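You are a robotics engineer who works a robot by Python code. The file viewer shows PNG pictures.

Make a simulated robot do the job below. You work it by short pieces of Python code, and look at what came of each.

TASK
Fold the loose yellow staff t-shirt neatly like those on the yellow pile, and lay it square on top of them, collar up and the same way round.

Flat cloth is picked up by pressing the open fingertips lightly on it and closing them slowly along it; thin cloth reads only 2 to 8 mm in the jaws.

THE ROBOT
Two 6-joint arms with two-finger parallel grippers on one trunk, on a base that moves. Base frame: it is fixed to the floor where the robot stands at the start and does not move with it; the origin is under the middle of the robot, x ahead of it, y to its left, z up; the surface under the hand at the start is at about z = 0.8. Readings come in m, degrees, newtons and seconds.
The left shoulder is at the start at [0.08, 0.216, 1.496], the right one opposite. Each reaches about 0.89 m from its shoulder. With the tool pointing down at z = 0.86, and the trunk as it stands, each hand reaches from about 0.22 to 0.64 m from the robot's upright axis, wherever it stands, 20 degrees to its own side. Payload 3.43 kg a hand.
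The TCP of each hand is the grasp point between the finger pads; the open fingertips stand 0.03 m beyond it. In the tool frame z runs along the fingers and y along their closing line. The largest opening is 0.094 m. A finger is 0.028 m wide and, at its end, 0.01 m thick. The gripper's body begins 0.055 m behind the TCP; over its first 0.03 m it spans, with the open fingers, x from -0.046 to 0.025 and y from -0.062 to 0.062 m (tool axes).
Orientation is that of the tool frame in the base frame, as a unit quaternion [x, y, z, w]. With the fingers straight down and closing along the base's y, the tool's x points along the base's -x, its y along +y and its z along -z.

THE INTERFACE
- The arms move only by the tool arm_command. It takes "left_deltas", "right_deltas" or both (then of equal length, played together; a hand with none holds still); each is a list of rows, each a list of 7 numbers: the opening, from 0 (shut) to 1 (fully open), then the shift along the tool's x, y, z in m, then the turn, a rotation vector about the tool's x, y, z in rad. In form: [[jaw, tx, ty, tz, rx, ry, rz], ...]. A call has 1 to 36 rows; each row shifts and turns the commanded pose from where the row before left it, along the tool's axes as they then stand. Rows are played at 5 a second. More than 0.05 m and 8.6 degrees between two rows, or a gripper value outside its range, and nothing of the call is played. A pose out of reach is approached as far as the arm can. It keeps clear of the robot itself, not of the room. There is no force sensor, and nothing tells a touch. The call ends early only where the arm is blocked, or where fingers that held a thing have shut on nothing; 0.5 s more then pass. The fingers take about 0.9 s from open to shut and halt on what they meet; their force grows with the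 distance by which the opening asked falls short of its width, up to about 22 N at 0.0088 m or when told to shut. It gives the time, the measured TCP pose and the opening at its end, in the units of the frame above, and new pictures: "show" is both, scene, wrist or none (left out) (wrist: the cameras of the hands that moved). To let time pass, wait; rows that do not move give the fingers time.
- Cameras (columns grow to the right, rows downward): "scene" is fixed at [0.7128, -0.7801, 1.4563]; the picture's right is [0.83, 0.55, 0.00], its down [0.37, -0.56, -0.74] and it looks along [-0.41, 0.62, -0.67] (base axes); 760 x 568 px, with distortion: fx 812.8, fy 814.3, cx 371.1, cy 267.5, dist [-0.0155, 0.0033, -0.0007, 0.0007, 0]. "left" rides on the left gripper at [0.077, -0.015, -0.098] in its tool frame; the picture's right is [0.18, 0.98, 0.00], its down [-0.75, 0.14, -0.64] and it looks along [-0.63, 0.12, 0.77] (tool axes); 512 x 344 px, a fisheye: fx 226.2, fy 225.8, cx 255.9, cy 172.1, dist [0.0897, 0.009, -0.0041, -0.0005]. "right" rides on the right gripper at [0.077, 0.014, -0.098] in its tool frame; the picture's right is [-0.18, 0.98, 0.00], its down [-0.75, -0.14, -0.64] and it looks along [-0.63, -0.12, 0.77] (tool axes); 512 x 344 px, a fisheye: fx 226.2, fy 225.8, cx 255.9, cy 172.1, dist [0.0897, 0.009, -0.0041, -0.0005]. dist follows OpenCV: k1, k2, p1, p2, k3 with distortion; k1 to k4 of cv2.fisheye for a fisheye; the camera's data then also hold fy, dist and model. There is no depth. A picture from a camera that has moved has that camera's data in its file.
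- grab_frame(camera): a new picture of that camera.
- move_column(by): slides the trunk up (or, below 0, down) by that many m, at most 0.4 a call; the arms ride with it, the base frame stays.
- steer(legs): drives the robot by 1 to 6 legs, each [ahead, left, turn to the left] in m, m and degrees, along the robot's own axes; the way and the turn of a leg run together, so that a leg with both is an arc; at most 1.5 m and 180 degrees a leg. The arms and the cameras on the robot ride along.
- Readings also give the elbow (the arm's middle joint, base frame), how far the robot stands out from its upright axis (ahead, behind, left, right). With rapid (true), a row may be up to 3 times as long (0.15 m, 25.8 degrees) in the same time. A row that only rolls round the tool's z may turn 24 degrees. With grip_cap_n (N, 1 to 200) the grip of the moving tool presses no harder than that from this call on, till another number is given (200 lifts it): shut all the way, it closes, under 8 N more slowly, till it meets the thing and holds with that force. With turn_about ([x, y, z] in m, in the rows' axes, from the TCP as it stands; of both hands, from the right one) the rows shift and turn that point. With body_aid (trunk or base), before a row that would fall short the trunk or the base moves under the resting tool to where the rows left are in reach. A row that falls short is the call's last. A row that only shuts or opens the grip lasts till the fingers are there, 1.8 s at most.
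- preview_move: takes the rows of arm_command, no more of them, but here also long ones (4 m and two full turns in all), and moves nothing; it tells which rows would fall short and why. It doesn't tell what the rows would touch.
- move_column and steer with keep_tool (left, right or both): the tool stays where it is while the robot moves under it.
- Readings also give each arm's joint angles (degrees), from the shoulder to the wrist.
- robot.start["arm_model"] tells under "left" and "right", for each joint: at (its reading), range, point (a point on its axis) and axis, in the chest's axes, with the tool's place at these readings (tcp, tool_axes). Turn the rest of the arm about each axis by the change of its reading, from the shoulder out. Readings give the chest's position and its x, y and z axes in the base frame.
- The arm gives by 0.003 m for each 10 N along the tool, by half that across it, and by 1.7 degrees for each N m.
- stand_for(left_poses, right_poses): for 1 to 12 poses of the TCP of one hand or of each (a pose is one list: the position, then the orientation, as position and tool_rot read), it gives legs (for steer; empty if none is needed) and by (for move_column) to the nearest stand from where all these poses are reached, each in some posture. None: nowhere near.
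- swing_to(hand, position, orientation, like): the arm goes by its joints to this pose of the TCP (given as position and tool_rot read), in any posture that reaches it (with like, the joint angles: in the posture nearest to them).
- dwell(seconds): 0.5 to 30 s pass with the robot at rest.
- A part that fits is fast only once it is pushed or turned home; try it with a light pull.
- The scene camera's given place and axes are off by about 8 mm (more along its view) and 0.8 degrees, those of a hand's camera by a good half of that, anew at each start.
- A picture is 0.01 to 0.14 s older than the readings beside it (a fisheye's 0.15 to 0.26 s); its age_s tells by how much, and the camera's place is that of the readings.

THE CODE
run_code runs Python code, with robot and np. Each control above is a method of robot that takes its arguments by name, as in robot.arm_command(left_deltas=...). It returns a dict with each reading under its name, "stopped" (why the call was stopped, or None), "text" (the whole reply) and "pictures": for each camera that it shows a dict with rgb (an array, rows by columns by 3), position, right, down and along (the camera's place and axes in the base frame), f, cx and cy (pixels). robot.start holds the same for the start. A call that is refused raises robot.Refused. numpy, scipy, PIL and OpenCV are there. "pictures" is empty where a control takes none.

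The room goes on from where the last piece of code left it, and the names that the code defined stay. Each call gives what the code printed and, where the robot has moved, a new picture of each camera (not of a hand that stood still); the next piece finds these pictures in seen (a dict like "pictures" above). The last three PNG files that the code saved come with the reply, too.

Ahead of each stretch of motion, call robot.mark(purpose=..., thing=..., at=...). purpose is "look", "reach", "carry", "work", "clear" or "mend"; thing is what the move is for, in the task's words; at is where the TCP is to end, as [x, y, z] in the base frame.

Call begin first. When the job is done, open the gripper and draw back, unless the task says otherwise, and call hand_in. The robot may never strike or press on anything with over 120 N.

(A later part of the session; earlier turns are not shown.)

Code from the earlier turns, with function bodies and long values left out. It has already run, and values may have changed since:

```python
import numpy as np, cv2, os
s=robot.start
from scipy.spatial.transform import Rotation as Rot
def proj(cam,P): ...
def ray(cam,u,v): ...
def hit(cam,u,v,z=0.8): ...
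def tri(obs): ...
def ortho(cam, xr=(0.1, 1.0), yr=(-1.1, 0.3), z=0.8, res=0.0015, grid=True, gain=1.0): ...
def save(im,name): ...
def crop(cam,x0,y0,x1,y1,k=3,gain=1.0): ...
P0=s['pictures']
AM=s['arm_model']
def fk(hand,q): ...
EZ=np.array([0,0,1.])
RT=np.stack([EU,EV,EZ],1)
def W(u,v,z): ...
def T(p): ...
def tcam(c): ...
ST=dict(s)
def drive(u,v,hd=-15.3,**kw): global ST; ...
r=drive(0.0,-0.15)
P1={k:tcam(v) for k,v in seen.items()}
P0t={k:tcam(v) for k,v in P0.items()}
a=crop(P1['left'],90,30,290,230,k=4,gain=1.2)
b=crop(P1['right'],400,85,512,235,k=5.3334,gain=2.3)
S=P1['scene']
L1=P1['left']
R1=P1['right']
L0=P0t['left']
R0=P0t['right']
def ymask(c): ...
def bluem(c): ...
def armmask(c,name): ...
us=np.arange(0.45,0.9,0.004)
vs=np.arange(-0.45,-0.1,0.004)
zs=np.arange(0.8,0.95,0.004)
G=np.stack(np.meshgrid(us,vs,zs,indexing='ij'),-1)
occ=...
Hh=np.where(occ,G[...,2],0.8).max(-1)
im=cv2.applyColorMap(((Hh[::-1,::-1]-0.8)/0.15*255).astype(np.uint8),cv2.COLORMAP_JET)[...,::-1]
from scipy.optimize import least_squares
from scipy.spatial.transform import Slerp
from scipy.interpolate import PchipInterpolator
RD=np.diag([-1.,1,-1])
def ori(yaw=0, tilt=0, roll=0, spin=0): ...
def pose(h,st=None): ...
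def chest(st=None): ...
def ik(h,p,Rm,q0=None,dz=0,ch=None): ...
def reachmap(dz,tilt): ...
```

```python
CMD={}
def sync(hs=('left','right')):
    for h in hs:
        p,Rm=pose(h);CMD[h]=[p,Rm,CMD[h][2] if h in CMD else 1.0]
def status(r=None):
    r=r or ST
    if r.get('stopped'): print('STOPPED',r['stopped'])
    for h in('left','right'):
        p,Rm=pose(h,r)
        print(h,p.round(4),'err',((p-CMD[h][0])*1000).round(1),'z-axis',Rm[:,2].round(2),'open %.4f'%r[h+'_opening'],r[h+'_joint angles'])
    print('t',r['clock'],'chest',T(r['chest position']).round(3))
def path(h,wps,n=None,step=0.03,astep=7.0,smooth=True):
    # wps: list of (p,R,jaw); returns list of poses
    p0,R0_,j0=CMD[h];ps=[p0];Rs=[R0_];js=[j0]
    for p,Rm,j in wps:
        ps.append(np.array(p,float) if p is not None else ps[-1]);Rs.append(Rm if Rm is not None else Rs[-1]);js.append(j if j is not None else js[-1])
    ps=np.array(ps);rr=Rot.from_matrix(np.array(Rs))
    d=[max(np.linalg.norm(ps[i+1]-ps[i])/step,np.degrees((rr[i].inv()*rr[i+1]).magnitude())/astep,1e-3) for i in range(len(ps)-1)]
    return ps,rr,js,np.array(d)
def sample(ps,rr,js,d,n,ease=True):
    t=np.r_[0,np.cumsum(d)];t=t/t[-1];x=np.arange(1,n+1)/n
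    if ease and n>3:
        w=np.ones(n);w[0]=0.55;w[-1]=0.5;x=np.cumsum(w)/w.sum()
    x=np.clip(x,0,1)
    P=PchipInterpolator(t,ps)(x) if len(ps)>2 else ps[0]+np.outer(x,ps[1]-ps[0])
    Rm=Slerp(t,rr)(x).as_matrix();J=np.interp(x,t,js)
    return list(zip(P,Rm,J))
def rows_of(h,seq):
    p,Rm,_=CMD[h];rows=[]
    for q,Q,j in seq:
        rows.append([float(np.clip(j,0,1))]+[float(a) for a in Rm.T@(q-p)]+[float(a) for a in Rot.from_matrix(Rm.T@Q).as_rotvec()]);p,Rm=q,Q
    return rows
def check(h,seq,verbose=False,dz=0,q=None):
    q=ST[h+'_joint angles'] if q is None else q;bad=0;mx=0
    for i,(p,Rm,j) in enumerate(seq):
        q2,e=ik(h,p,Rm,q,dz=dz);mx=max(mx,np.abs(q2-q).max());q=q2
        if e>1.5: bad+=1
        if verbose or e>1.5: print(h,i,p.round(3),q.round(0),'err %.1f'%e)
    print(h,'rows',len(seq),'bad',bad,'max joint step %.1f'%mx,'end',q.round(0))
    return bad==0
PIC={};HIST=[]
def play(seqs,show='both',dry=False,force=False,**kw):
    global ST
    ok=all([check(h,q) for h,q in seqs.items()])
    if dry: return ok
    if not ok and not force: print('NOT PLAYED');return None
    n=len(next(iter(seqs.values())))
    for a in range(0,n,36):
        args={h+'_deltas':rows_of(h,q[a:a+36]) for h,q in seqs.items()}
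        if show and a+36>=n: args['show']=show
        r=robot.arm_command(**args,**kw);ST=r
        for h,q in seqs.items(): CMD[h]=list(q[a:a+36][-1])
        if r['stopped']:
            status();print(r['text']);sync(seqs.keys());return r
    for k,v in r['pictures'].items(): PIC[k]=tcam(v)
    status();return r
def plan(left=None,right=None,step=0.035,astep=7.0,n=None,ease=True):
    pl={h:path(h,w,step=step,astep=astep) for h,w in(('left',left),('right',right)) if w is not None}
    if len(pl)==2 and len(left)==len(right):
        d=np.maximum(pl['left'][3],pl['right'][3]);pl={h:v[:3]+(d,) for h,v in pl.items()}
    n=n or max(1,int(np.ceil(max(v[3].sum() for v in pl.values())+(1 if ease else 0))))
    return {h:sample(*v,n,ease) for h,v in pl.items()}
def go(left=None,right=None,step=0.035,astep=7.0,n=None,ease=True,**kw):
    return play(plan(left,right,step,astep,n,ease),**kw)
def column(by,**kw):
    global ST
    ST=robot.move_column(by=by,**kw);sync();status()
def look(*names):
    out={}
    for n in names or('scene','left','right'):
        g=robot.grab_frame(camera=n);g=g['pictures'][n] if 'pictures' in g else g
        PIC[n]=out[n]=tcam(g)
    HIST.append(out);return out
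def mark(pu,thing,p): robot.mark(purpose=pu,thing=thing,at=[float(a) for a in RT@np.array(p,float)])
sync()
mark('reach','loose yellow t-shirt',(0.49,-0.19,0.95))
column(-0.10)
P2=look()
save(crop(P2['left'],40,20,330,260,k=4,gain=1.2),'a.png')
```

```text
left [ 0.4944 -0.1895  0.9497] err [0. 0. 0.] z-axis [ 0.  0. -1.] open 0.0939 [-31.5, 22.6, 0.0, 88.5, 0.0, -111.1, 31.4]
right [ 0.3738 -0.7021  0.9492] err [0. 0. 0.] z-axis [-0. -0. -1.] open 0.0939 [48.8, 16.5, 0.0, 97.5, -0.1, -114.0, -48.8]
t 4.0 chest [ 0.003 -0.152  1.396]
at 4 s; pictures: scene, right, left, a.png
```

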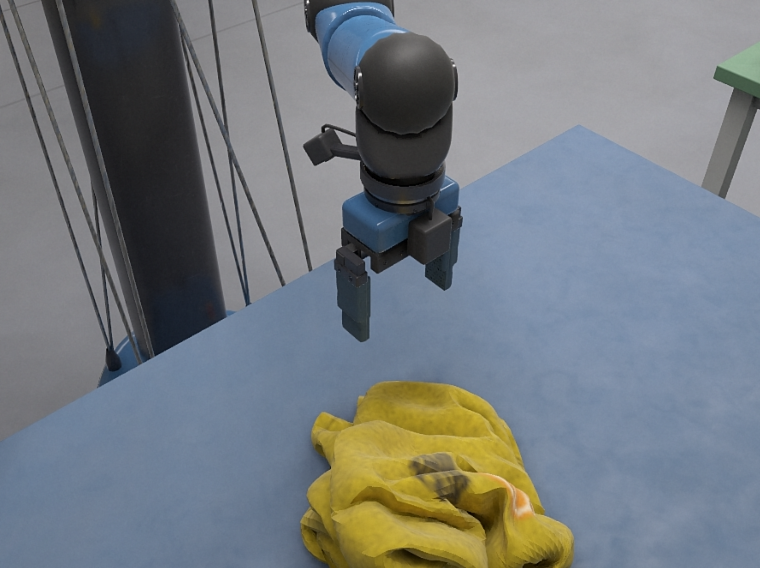

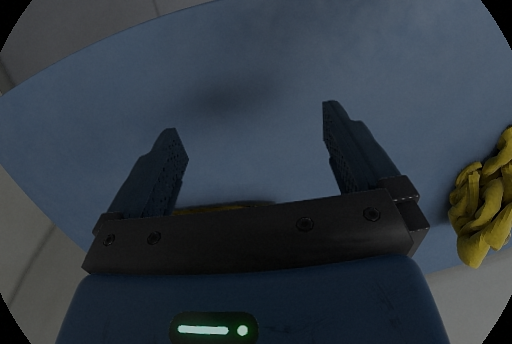

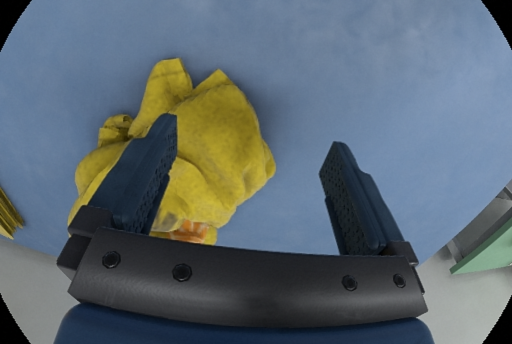

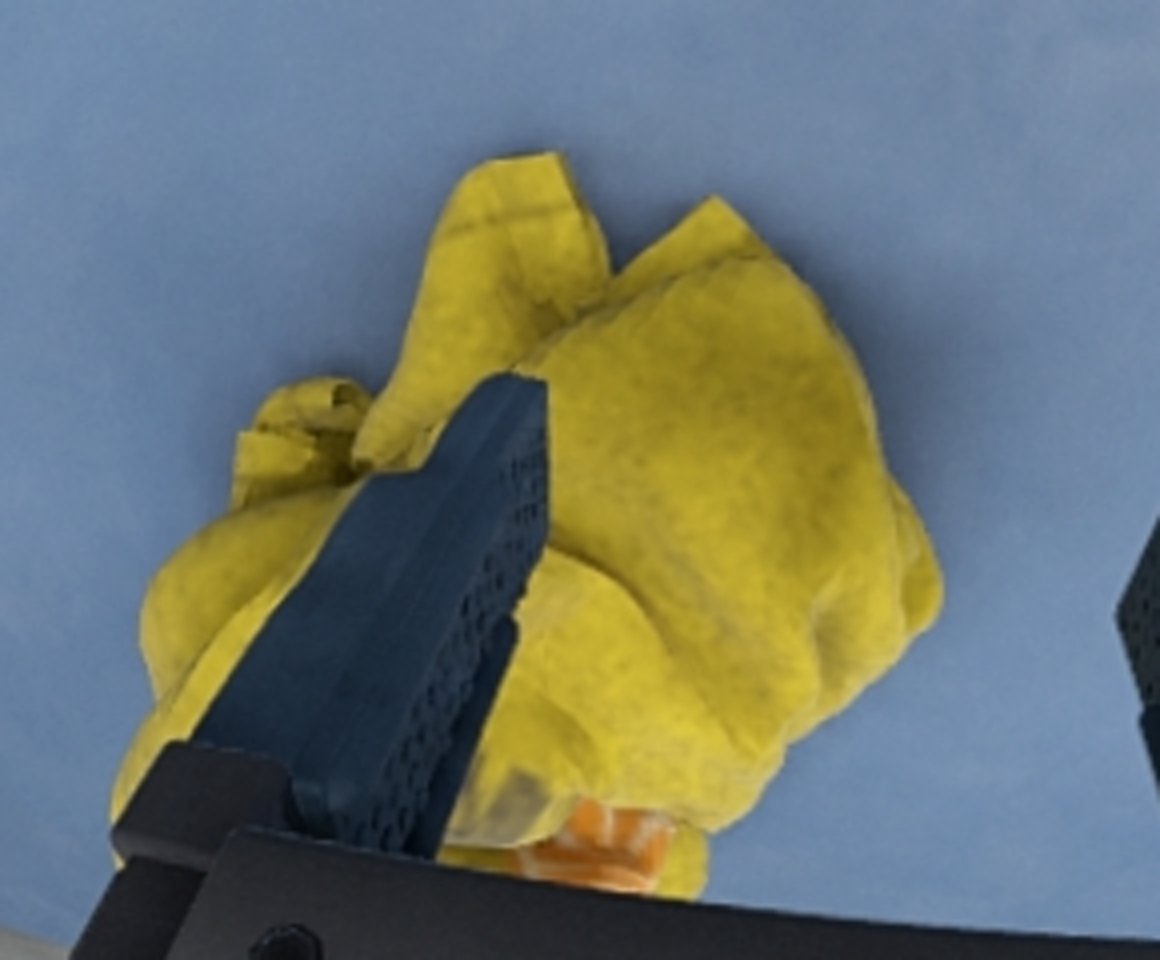

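```python
L2=P2['left']
save(np.hstack([ortho(L2,(0.43,0.66),(-0.40,-0.13),z=0.812,res=0.0004),ortho(S,(0.43,0.66),(-0.40,-0.13),z=0.812,res=0.0004)]),'a.png')
save(np.hstack([ortho(R0,(0.43,0.66),(-0.40,-0.13),z=0.812,res=0.0004,gain=1.5),ortho(R1,(0.43,0.66),(-0.40,-0.13),z=0.812,res=0.0004,gain=2)]),'b.png')
print('A',tri([(L2,40+560/4,20+153/4),(L1,90+438/4,30+52/4),(R0,1090/3,40+53/3),(R1,400+440/5.333,85+72/5.333)]))
# camera check: where do the finger tips project?
for h in('left','right'):
    p,Rm=pose(h);c=P2[h]
    print(h,[proj(c,p+Rm@np.array([x,y,0.03])).round(1) for y in(-0.047,0.047) for x in(0.014,-0.014)])
p,Rm=pose('left');print([proj(P2['scene'],p+Rm@np.array([x,y,0.03])).round(1) for y in(-0.057,0.047) for x in(0.014,-0.014)])
save(crop(P2['scene'],320,220,480,360,k=6),'c.png')
```

```text
A (array([ 0.4749, -0.2739,  0.8094]), [0.0024528239254435337, 0.002025677988660397, 0.0015752424050663727, 0.0016929283517205446])
left [array([185.9, 108.7]), array([185.5, 145.7]), array([329.8, 133. ]), array([315.8, 165.5])]
right [array([182.2, 131.5]), array([196.2, 164.2]), array([327. , 107.2]), array([327.2, 144.5])]
[array([336.8, 321.7]), array([356.4, 338.7]), array([419.3, 271.7]), array([439.3, 286.6])]
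at 4 s; pictures: a.png, b.png, c.png
```

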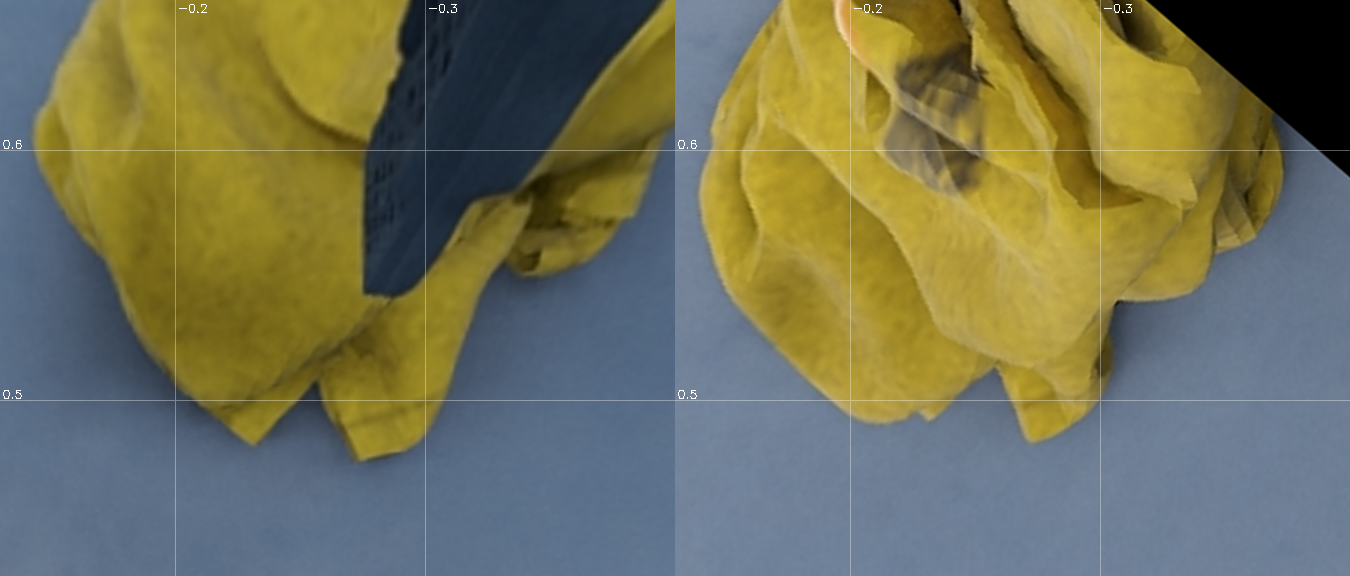

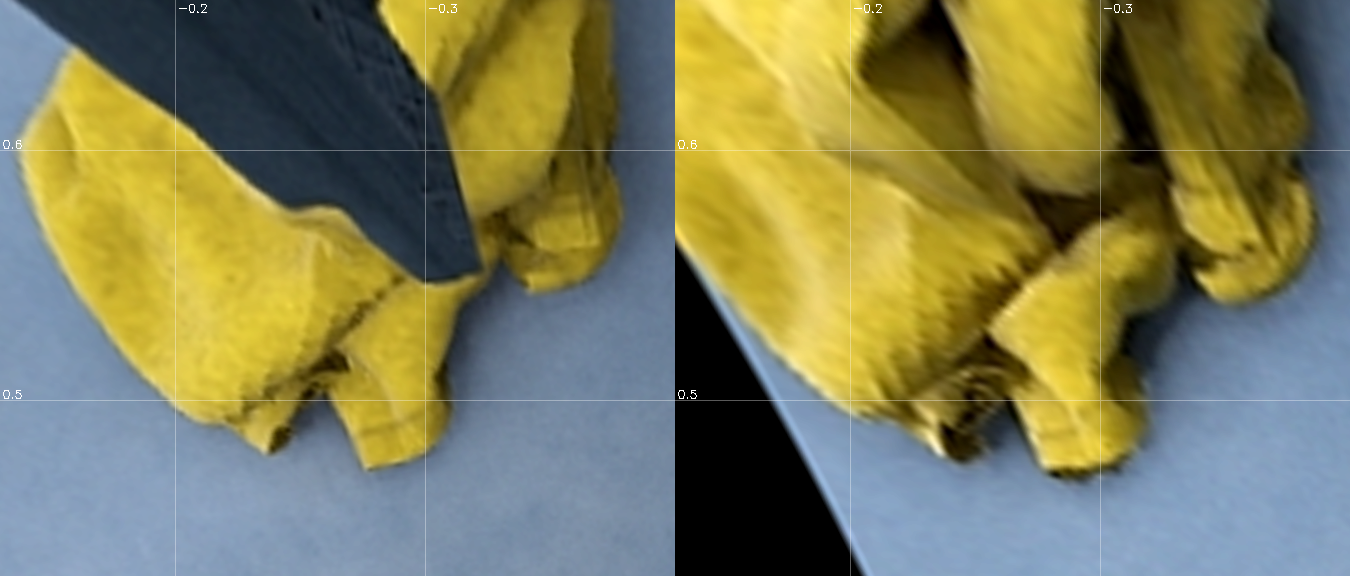

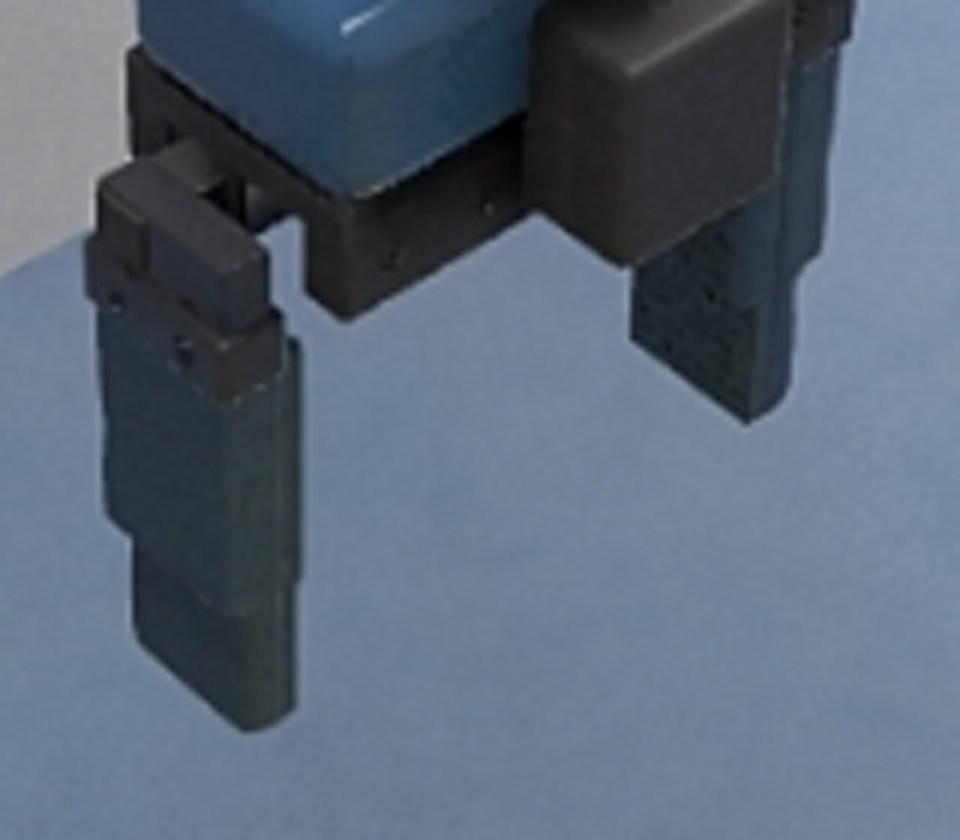

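```python
def gridcrop(cam,x0,y0,x1,y1,k=6,gain=1.0,st=10):
    im=crop(cam,x0,y0,x1,y1,k,gain);ov=im.copy()
    for x in range(-(-x0//st)*st,x1,st):
        c=int((x-x0+0.5)*k);cv2.line(ov,(c,0),(c,im.shape[0]),(255,255,255),1)
    for y in range(-(-y0//st)*st,y1,st):
        c=int((y-y0+0.5)*k);cv2.line(ov,(0,c),(im.shape[1],c),(255,255,255),1)
    im=cv2.addWeighted(ov,0.2,im,0.8,0)
    for x in range(-(-x0//st)*st,x1,st): cv2.putText(im,str(x),(int((x-x0+0.5)*k)+1,11),0,0.38,(255,255,255),1)
    for y in range(-(-y0//st)*st,y1,st): cv2.putText(im,str(y),(1,int((y-y0+0.5)*k)-1),0,0.38,(255,255,255),1)
    return im
save(gridcrop(L0,140,100,370,200,6,1.8),'a.png')
save(gridcrop(P2['right'],140,90,370,190,6,3),'b.png')
save(gridcrop(P1['scene'],320,150,480,270,7,1.5),'c.png')
```

```text
at 4 s; pictures: a.png, b.png, c.png
```

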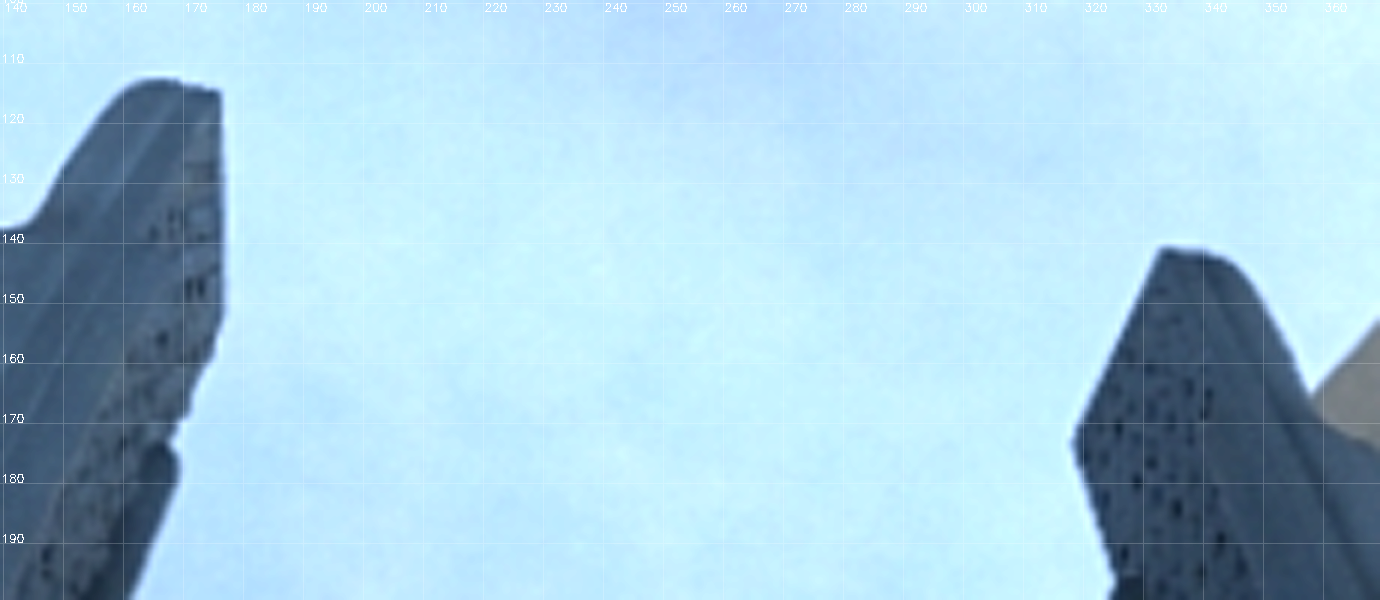

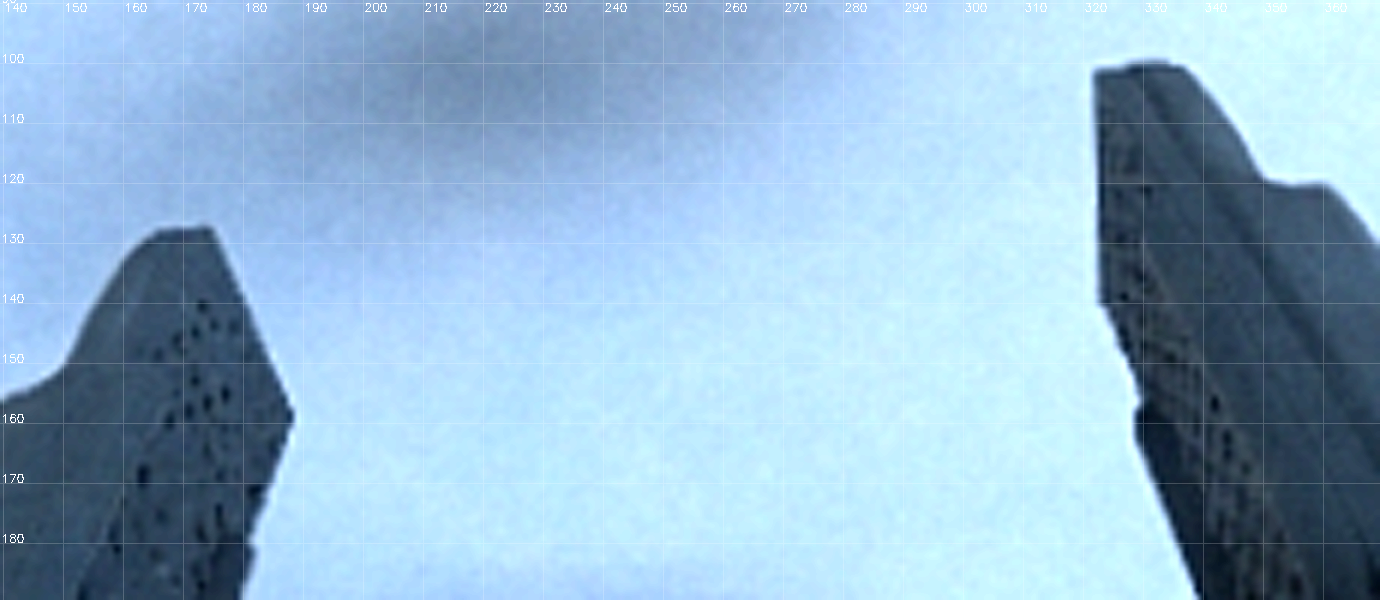

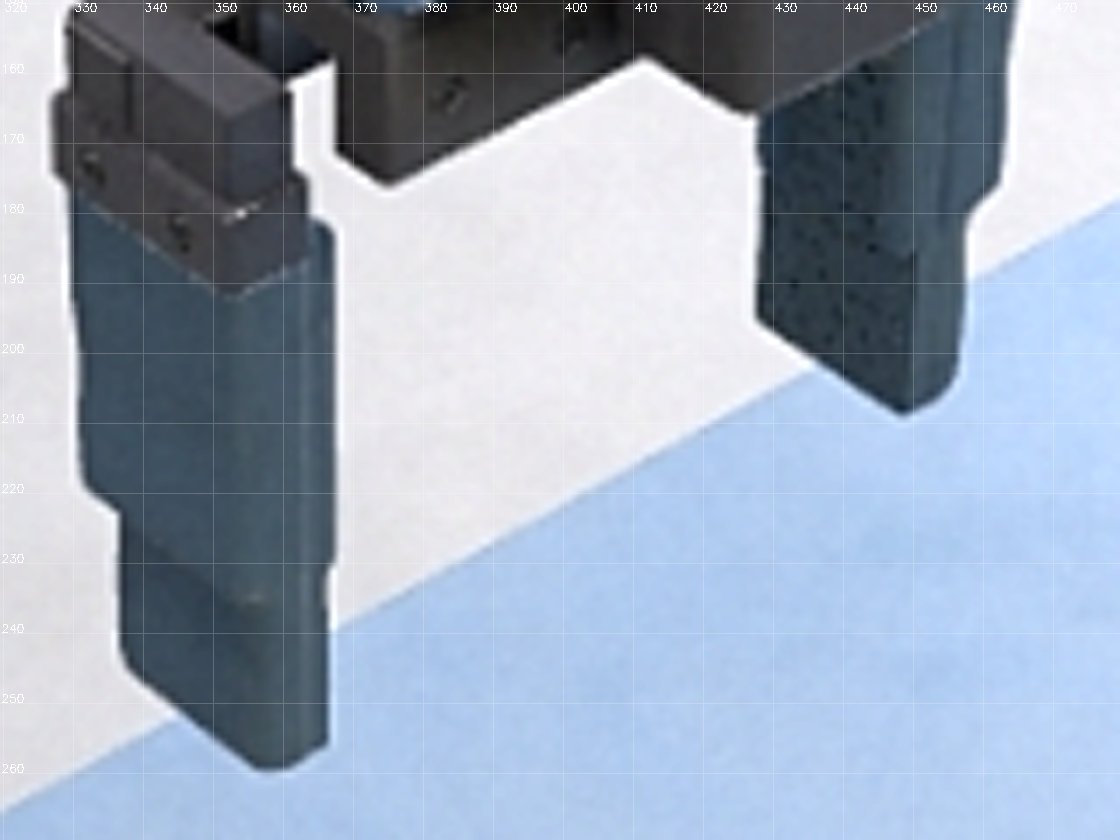

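```python
def corr(c,x):
    c=dict(c);A=np.stack([c['right'],c['down'],c['along']],1)
    c['position']=c['position']+A@x[:3];B=A@Rot.from_rotvec(x[3:]).as_matrix()
    c['right'],c['down'],c['along']=B.T;return c
def edgepts(c,name,a,b,n=40,w=9):
    im=c['rgb'].astype(np.float32);f=(im[...,2]-im[...,0])/(im.sum(-1)+20);am=armmask(c,name);am=cv2.dilate(am.astype(np.uint8),np.ones((21,21)))>0
    out=[];a=np.array(a);b=np.array(b)
    for t in np.linspace(0.02,0.98,n):
        p=a+(b-a)*t;uv=proj(c,p);d=proj(c,p+(b-a)*0.005)-uv
        h,wd=f.shape
        if not(15<uv[0]<wd-15 and 15<uv[1]<h-15) or am[int(uv[1]),int(uv[0])]: continue
        if name!='scene' and np.hypot(uv[0]-256,uv[1]-172)>258: continue
        nn=np.array([-d[1],d[0]]);nn/=np.linalg.norm(nn);ww=w*(2.5 if name=='scene' else 1)
        ss=np.arange(-ww,ww,0.25);q=(uv+ss[:,None]*nn).astype(np.float32)
        pr=cv2.remap(f,q[None,:,0],q[None,:,1],cv2.INTER_LINEAR)[0];e0,e1=pr[:8].mean(),pr[-8:].mean()
        if not(abs(min(e0,e1))<0.04 and max(e0,e1)>0.08): continue
        g=(pr-(e0+e1)/2);k=np.where(g[:-1]*g[1:]<0)[0]
        if len(k)==1: out.append(uv+(ss[k[0]]+0.125)*nn)
    return out
CN=[(0.29,0.37,0.8),(1.045,0.37,0.8),(1.045,-1.225,0.8),(0.285,-1.225,0.8)]
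views=[('left',L0),('left',L1),('left',L2),('right',R0),('right',R1),('right',P2['right']),('scene',P2['scene'])]
EO=[]
for nme,c in views:
    cnt=[]
    for e in range(4):
        q=edgepts(c,nme,CN[e],CN[(e+1)%4]);cnt.append(len(q));EO+=[(nme,c,e,u) for u in q]
    print(nme,cnt)
st0=s;st1=r
def fp(h,st,x,y):
    p,Rm=pose(h,st);return p+Rm@np.array([x,y,0.03])
FO=[('left',L2,fp('left',ST,x,y),uv) for x,y,uv in((.014,-.047,(176,114.8)),(-.014,-.047,(176.7,151.5)),(.014,.047,(332.7,141)),(-.014,.047,(318.3,172.5)))]
FO+=[('right',P2['right'],fp('right',ST,x,y),uv) for x,y,uv in((.014,-.047,(174.8,127.3)),(-.014,-.047,(188.3,159)),(.014,.047,(321.7,101.5)),(-.014,.047,(322.8,140)))]
FO+=[('scene',S,fp('left',st1,x,y),uv) for x,y,uv in((.014,.047,(427.5,195.5)),(-.014,.047,(448.5,209)),(-.014,-.047,(366.5,256)))]
FO+=[('scene',S,fp('left',ST,x,y),uv) for x,y,uv in((.014,.047,(424.7,275.8)),(-.014,.047,(444.2,290.2)),(-.014,-.047,(368.8,337.8)))]
FO+=[('scene',S,fp('right',st0,x,y),uv) for x,y,uv in((-.014,.047,(217.5,336)),(-.014,-.047,(122,425)))]
MO=[[('left',L2,179.6,57.8),('left',L1,199.1,42.6),('right',R0,363,57.3),('right',R1,482.1,98.1)],
    [('left',L2,218.3,68.8),('left',L1,227.9,50.9),('right',R0,384,66.3),('right',R1,494.8,100)],
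    [('left',L1,197.6,201.6),('left',L0,18,135.6),('scene',S,515.8,517.1)]]
IDX={'left':0,'right':6,'scene':12}
def resid(x,show=False):
    C=lambda n,c:corr(c,x[IDX[n]:IDX[n]+6])
    z,u0,u1,v0,v1,ang=x[18:24];rs=[]
    for n,c,P,uv in FO: rs+=list((proj(C(n,c),P)-uv)/1.2)
    if show: print('finger',np.round(rs,1))
    k=len(rs);ca,sa=np.cos(ang),np.sin(ang)
    for n,c,e,uv in EO:
        cc=C(n,c);p=hit(cc,uv[0],uv[1],z);uu=p[0]*ca+p[1]*sa;vv=-p[0]*sa+p[1]*ca
        d=np.linalg.norm(p-cc['position']);rs.append([vv-v1,uu-u1,vv-v0,uu-u0][e]/(0.002+0.006*d*d))
    if show: print('edge rms',np.std(rs[k:]))
    k=len(rs)
    for ob in MO: rs+=[e/0.0015 for e in tri([(C(n,c),u,v) for n,c,u,v in ob])[1]]
    if show: print('match',np.round(rs[k:],1))
    sg=np.r_[[.004,.004,.007,.008,.008,.008]*2,[.007,.007,.012,.014,.014,.014]]
    return np.r_[rs,x[:18]/sg]
x0=np.r_[np.zeros(18),0.8,0.29,1.045,-1.225,0.37,0]
sol=least_squares(resid,x0,loss='soft_l1',x_scale=0.01);XC=sol.x;resid(XC,True)
print(XC[:18].reshape(3,6),XC[18:], np.sqrt(np.diag(np.linalg.inv(sol.jac.T@sol.jac)))[18:])
```

```text
left [17, 4, 0, 2]
left [18, 3, 0, 0]
left [14, 3, 0, 0]
right [14, 5, 5, 0]
right [0, 7, 16, 10]
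right [0, 1, 11, 7]
scene [15, 0, 0, 14]
finger [ 0.3 -0.8  0.4  1.4  0.3 -1.  -0.8  1.1 -0.  -0.4  1.   0.9 -0.1  0.1
 -0.4  0.1 -0.6 -0.2  0.1  0.8  0.5 -0.1 -0.8 -0.  -0.4  0.5  0.5 -0.4
 -0.6  1.2  0.1 -2.1]
edge rms 0.3803905727865467
match [1.2 1.2 0.2 0.5 1.1 0.8 0.5 0.4 1.1 3.1 3.4]
[[ 0.0015 -0.0071  0.0113 -0.0073  0.0023 -0.0006]
 [ 0.0044  0.0016  0.0026 -0.0075 -0.0008 -0.0024]
 [-0.0024 -0.0032 -0.0019  0.0007 -0.0027 -0.0055]] [ 0.7993  0.2939  1.0485 -1.2237  0.368  -0.0086] [0.0018 0.0019 0.0037 0.0042 0.002  0.0025]
at 4 s; pictures: none, as the robot has not moved
```

```python
ZT=0.7995
_t=lambda c:{**c,**{k:T(c[k]) for k in('position','right','down','along')}}
def fix(n,c): return corr(c,XC[IDX[n]:IDX[n]+6])
def look(*names):
    out={}
    for n in names or('scene','left','right'):
        g=robot.grab_frame(camera=n);g=g['pictures'][n] if 'pictures' in g else g
        c=fix(n,_t(g));c['name']=n
        if n!='scene': c['tool']=pose(n)
        PIC[n]=out[n]=c
    HIST.append(out);return out
P2c=look()
for c in (P2c['left'],): print(hit(c,179.6,57.8,0.809),hit(c,157,64,0.812),hit(c,192,88,0.812),hit(c,218.3,68.8,0.806))
MOUNT={}
for h in('left','right'):
    p,Rm=pose(h);c=P2c[h];MOUNT[h]={'position':Rm.T@(c['position']-p),**{k:Rm.T@c[k] for k in('right','down','along')}}
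def vcam(h,p,Rm):
    c=dict(P2c[h]);m=MOUNT[h];c['position']=np.array(p)+Rm@m['position']
    for k in('right','down','along'): c[k]=Rm@m[k]
    return c
for p,Rm in(((0.5,-0.5,1.15),ori(15,62)),((0.48,-0.48,1.1),ori(20,55))):
    print(ik('right',p,Rm));print(proj(vcam('right',p,Rm),[(0.66,-0.08,z) for z in np.arange(0.8,1.7,0.1)]).round(0))
```

```text
[ 0.4766 -0.2668  0.809 ] [ 0.4843 -0.2891  0.812 ] [ 0.5055 -0.2521  0.812 ] [ 0.4836 -0.2278  0.806 ]
(array([ 36.2945,   3.7018,   0.    , 133.8531,  43.6495, -88.5606,
       -31.845 ]), 7.671634925507021e-13)
[[421. -61.]
 [435. -17.]
 [447.  32.]
 [455.  85.]
 [458. 137.]
 [456. 187.]
 [451. 231.]
 [445. 269.]
 [437. 301.]]
(array([ 35.1623,  -0.6707,   0.    , 132.5115,  42.3442, -92.0125,
       -37.7811]), 2.0463417347666667e-13)
[[394.  -5.]
 [407.  36.]
 [417.  83.]
 [424. 132.]
 [428. 181.]
 [429. 227.]
 [426. 268.]
 [422. 304.]
 [417. 334.]]
at 4 s; pictures: none, as the robot has not moved
```

```python
J=lambda w:w/0.094
mark('reach','loose yellow t-shirt',(0.49,-0.281,0.832))
r=go(left=[((0.488,-0.275,0.885),ori(0,0),J(0.058)),((0.49,-0.281,0.832),ori(0,0),J(0.056))],step=0.028)
```

```text
left rows 7 bad 0 max joint step 6.9 end [-40.  32.   0.  53.   0. -84.  40.]
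left [ 0.4894 -0.2817  0.8332] err [-0.6 -0.7  1.2] z-axis [ 0.  0. -1.] open 0.0570 [-40.4, 31.6, 0.0, 52.6, -0.4, -84.3, 40.4]
right [ 0.3731 -0.7021  0.949 ] err [-0.7  0.  -0.2] z-axis [ 0.  0. -1.] open 0.0939 [48.8, 16.5, 0.0, 97.4, -0.1, -113.9, -48.8]
t 5.9 chest [ 0.002 -0.152  1.396]
at 6 s; pictures: scene, left
```

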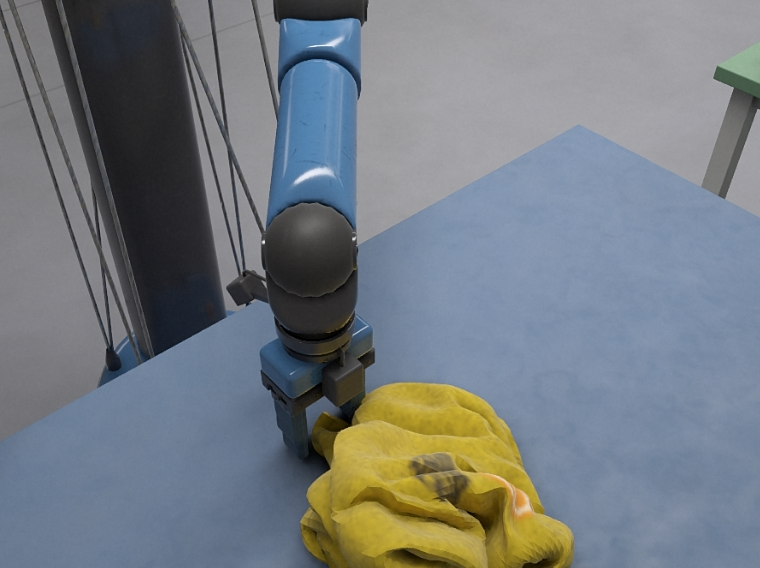

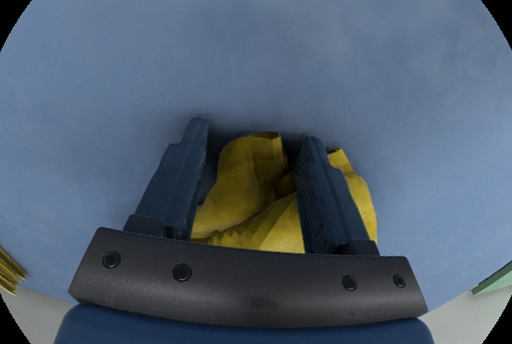

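```python
def grip(left=None,right=None,n=5,hold=1,**kw):
    seqs={}
    for h,j in(('left',left),('right',right)):
        if j is None: continue
        p,Rm,j0=CMD[h];seqs[h]=[(p,Rm,a) for a in list(np.linspace(j0,j,n+1)[1:])+[j]*hold]
    return play(seqs,**kw)
mark('work','loose yellow t-shirt',(0.49,-0.281,0.832))
r=grip(left=0,n=5,hold=1)
```

```text
left rows 6 bad 0 max joint step 0.4 end [-40.  32.   0.  52.   0. -84.  40.]
left [ 0.4904 -0.2804  0.8321] err [0.4 0.6 0.1] z-axis [-0.  0. -1.] open 0.0053 [-40.0, 31.7, 0.0, 52.3, 0.1, -84.2, 40.3]
right [ 0.3735 -0.702   0.9488] err [-0.3  0.1 -0.4] z-axis [-0. -0. -1.] open 0.0939 [48.8, 16.5, 0.0, 97.4, -0.1, -114.0, -48.8]
t 13.7 chest [ 0.002 -0.152  1.396]
at 14 s; pictures: scene, left
```

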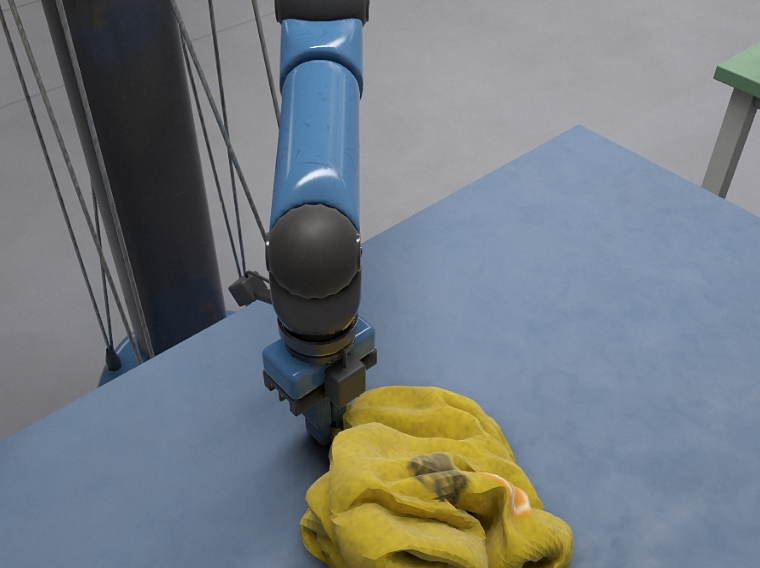

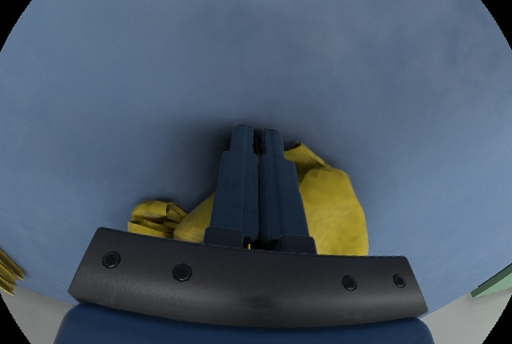

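```python
mark('work','loose yellow t-shirt',(0.64,-0.10,1.62))
seq=plan(left=[((0.52,-0.275,0.95),ori(-3,18),0),((0.60,-0.22,1.15),ori(-8,52),0),((0.63,-0.15,1.38),ori(-10,78),0),((0.64,-0.10,1.62),ori(-10,92),0)],
         right=[((0.40,-0.68,0.98),ori(0,14),1),((0.44,-0.63,1.04),ori(5,32),1),((0.48,-0.57,1.10),ori(10,48),1),((0.50,-0.53,1.13),ori(15,58),1)],step=0.04)
r=play(seq)
```

```text
left rows 22 bad 0 max joint step 10.6 end [-20.  68.   0. 114. -10. -90.  -0.]
right rows 22 bad 0 max joint step 3.7 end [ 40.   6.   0. 129.  44. -92. -35.]
left [ 0.6406 -0.1006  1.6189] err [ 0.6 -0.6 -1.1] z-axis [ 0.98 -0.18  0.03] open 0.0049 [-19.7, 68.0, 0.0, 113.7, -9.7, -89.9, -0.4]
right [ 0.4998 -0.5303  1.1294] err [-0.2 -0.3 -0.6] z-axis [ 0.82  0.22 -0.53] open 0.0939 [39.8, 5.9, 0.0, 129.2, 44.1, -91.7, -35.2]
t 19.3 chest [ 0.003 -0.152  1.396]
at 19 s; pictures: scene, right, left
```

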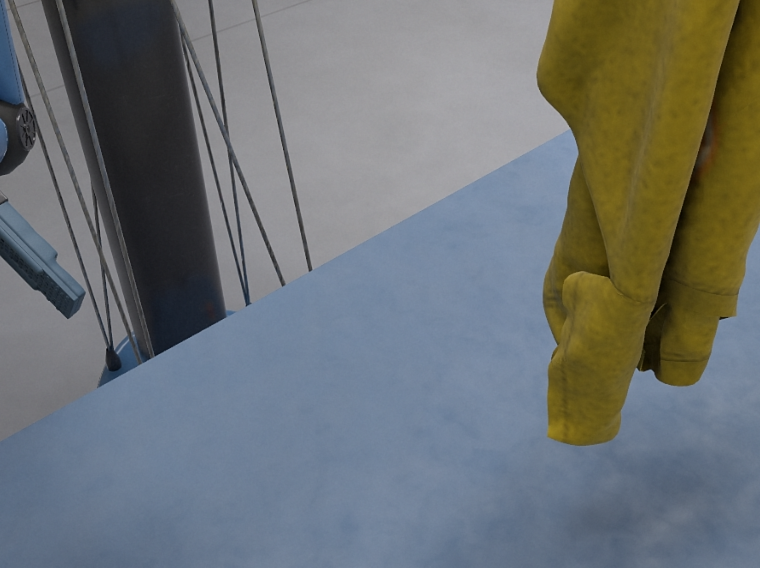

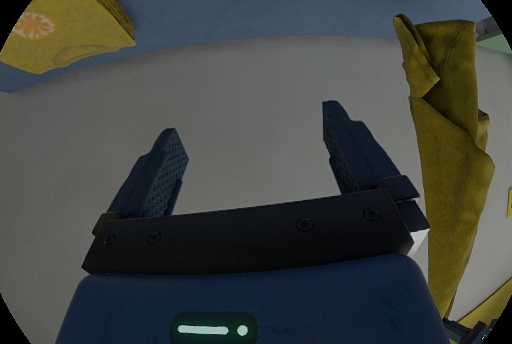

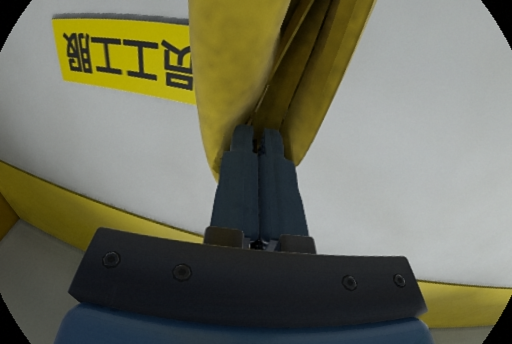

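```python
def vplane(cam,c,w=0.5,zr=(0.8,1.7),res=0.001,gain=1.0,az=None):
    c=np.array(c,float);d=c[:2]-cam['position'][:2];d/=np.linalg.norm(d)
    if az is not None: d=np.array([np.cos(np.radians(az)),np.sin(np.radians(az))])
    rgt=np.array([d[1],-d[0],0]);ss=np.arange(-w/2,w/2,res);zs=np.arange(zr[1],zr[0],-res)
    P=np.r_[c[:2],0]+ss[None,:,None]*rgt+zs[:,None,None]*EZ
    uv=proj(cam,P).astype(np.float32)
    im=cv2.remap(np.ascontiguousarray(cam['rgb']),uv[...,0],uv[...,1],cv2.INTER_CUBIC)
    im=np.clip(im.astype(float)*gain,0,255).astype(np.uint8)
    for z in np.arange(np.ceil(zr[0]*20)/20,zr[1],0.05):
        r_=int((zr[1]-z)/res);cv2.line(im,(0,r_),(12,r_),(255,255,255),1);cv2.putText(im,'%.2f'%z,(14,r_+4),0,0.4,(255,255,255),1)
    for x in np.arange(-0.5,0.5,0.05):
        c_=int(round((x+w/2)/res));cv2.line(im,(c_,0),(c_,10),(255,255,255),1);cv2.putText(im,'%.2f'%x,(c_-12,22),0,0.35,(255,255,255),1)
    return im
P3=look()
save(np.hstack([vplane(P3['right'],(0.66,-0.1),gain=2.2),vplane(P3['scene'],(0.66,-0.1),gain=1.4)]),'a.png')
save(gridcrop(P3['scene'],510,100,760,460,3,1.5,20),'b.png')
save(gridcrop(P3['right'],380,0,512,190,6,2.5,10),'c.png')
```

```text
at 22 s; pictures: a.png, b.png, c.png
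```

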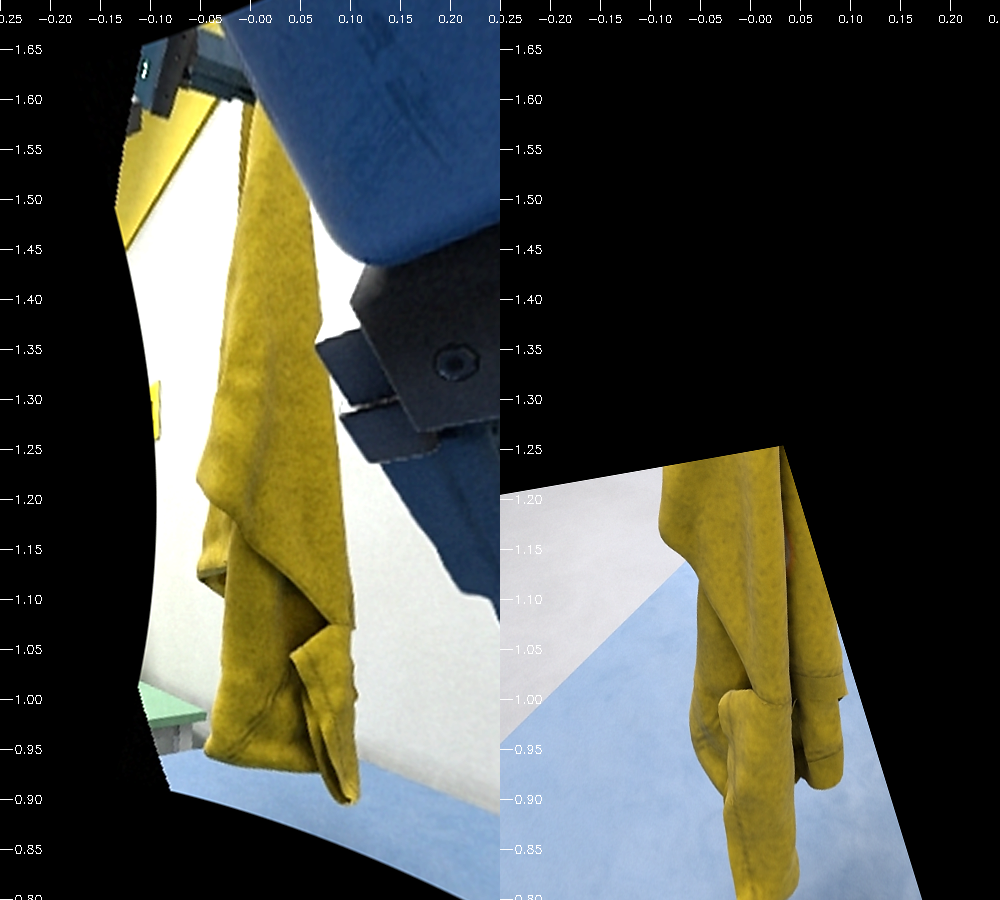

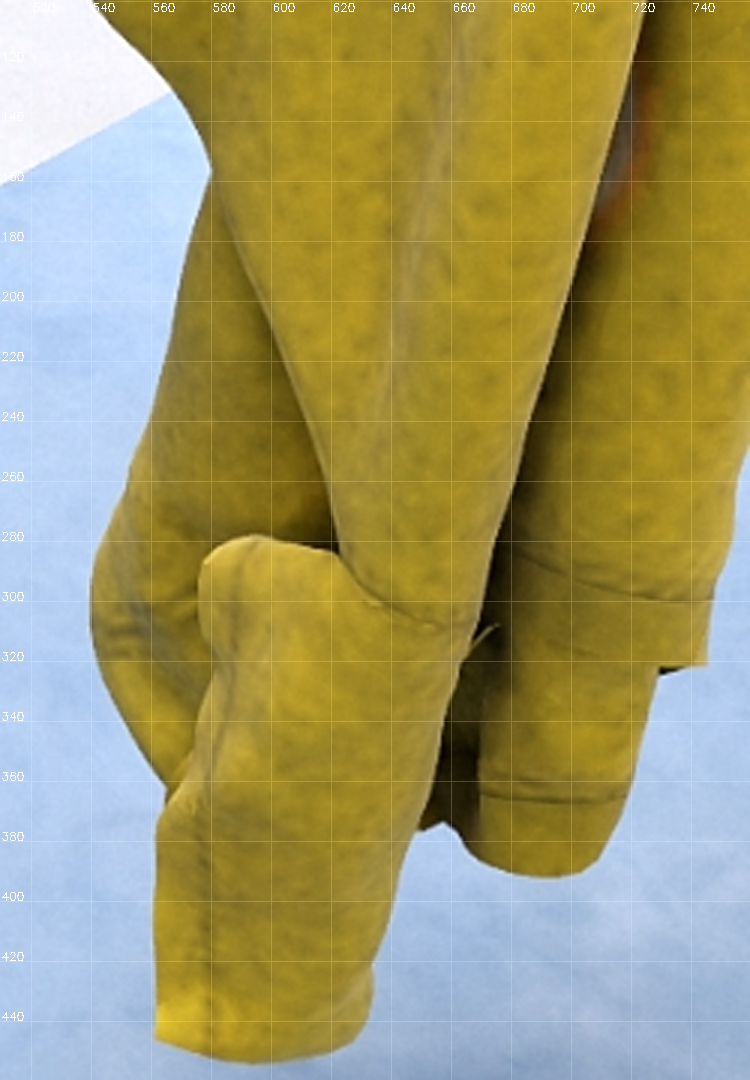

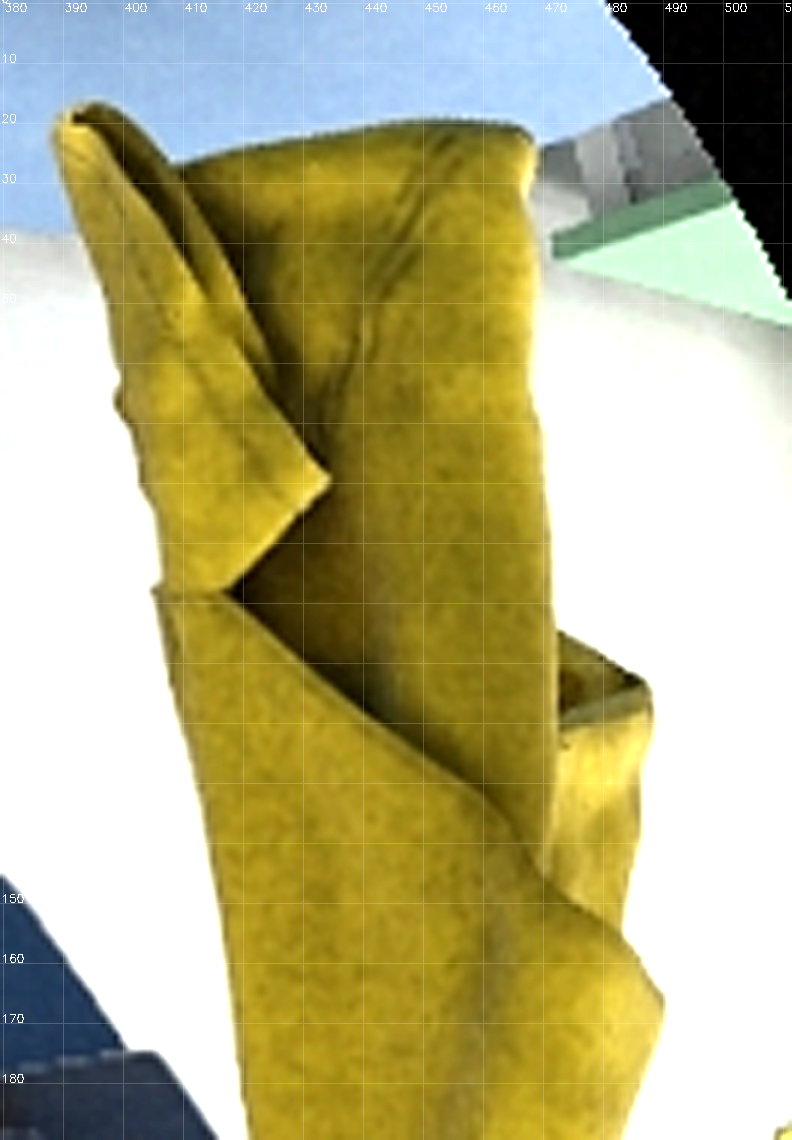

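```python
S3,R3,L3=P3['scene'],P3['right'],P3['left']
print('hem corner B',tri([(S3,538,76),(R3,490,167)]))
print('armpit',tri([(S3,640,305),(R3,412,98)]))
print('sleeve inner corner',tri([(S3,580,283),(R3,434,79)]))
print('sleeve tip',tri([(S3,565,446),(R3,392,19)]))
print('shoulder fold end',tri([(S3,541,305),(R3,467,23)]))
R0c=fix('right',R0);R1c=fix('right',R1);L1c=fix('left',L1);L0c=fix('left',L0)
a=[ortho(c,(0.5,0.95),(-1.02,-0.66),z=0.855,res=0.001,gain=g) for c,g in((R0c,1.5),(R1c,2),(L1c,1),(R3,2.2))]
save(np.hstack(a),'a.png')
save(crop(L3,150,0,400,220,4,1.5),'b.png')
```

```text
hem corner B (array([ 0.5813, -0.1523,  1.195 ]), [0.011151802671035405, 0.011151802671035386])
armpit (array([ 0.7144, -0.1734,  1.0765]), [0.0012435148347583974, 0.0012435148347584944])
sleeve inner corner (array([ 0.6617, -0.1644,  1.0517]), [0.00030490094172616806, 0.0003049009417260904])
sleeve tip (array([ 0.7016, -0.1981,  0.9241]), [2.0809532959322908e-05, 2.080953295939173e-05])
shoulder fold end (array([ 0.6031, -0.1195,  0.9613]), [0.0033932718639688142, 0.0033932718639688437])
at 22 s; pictures: a.png, b.png
```

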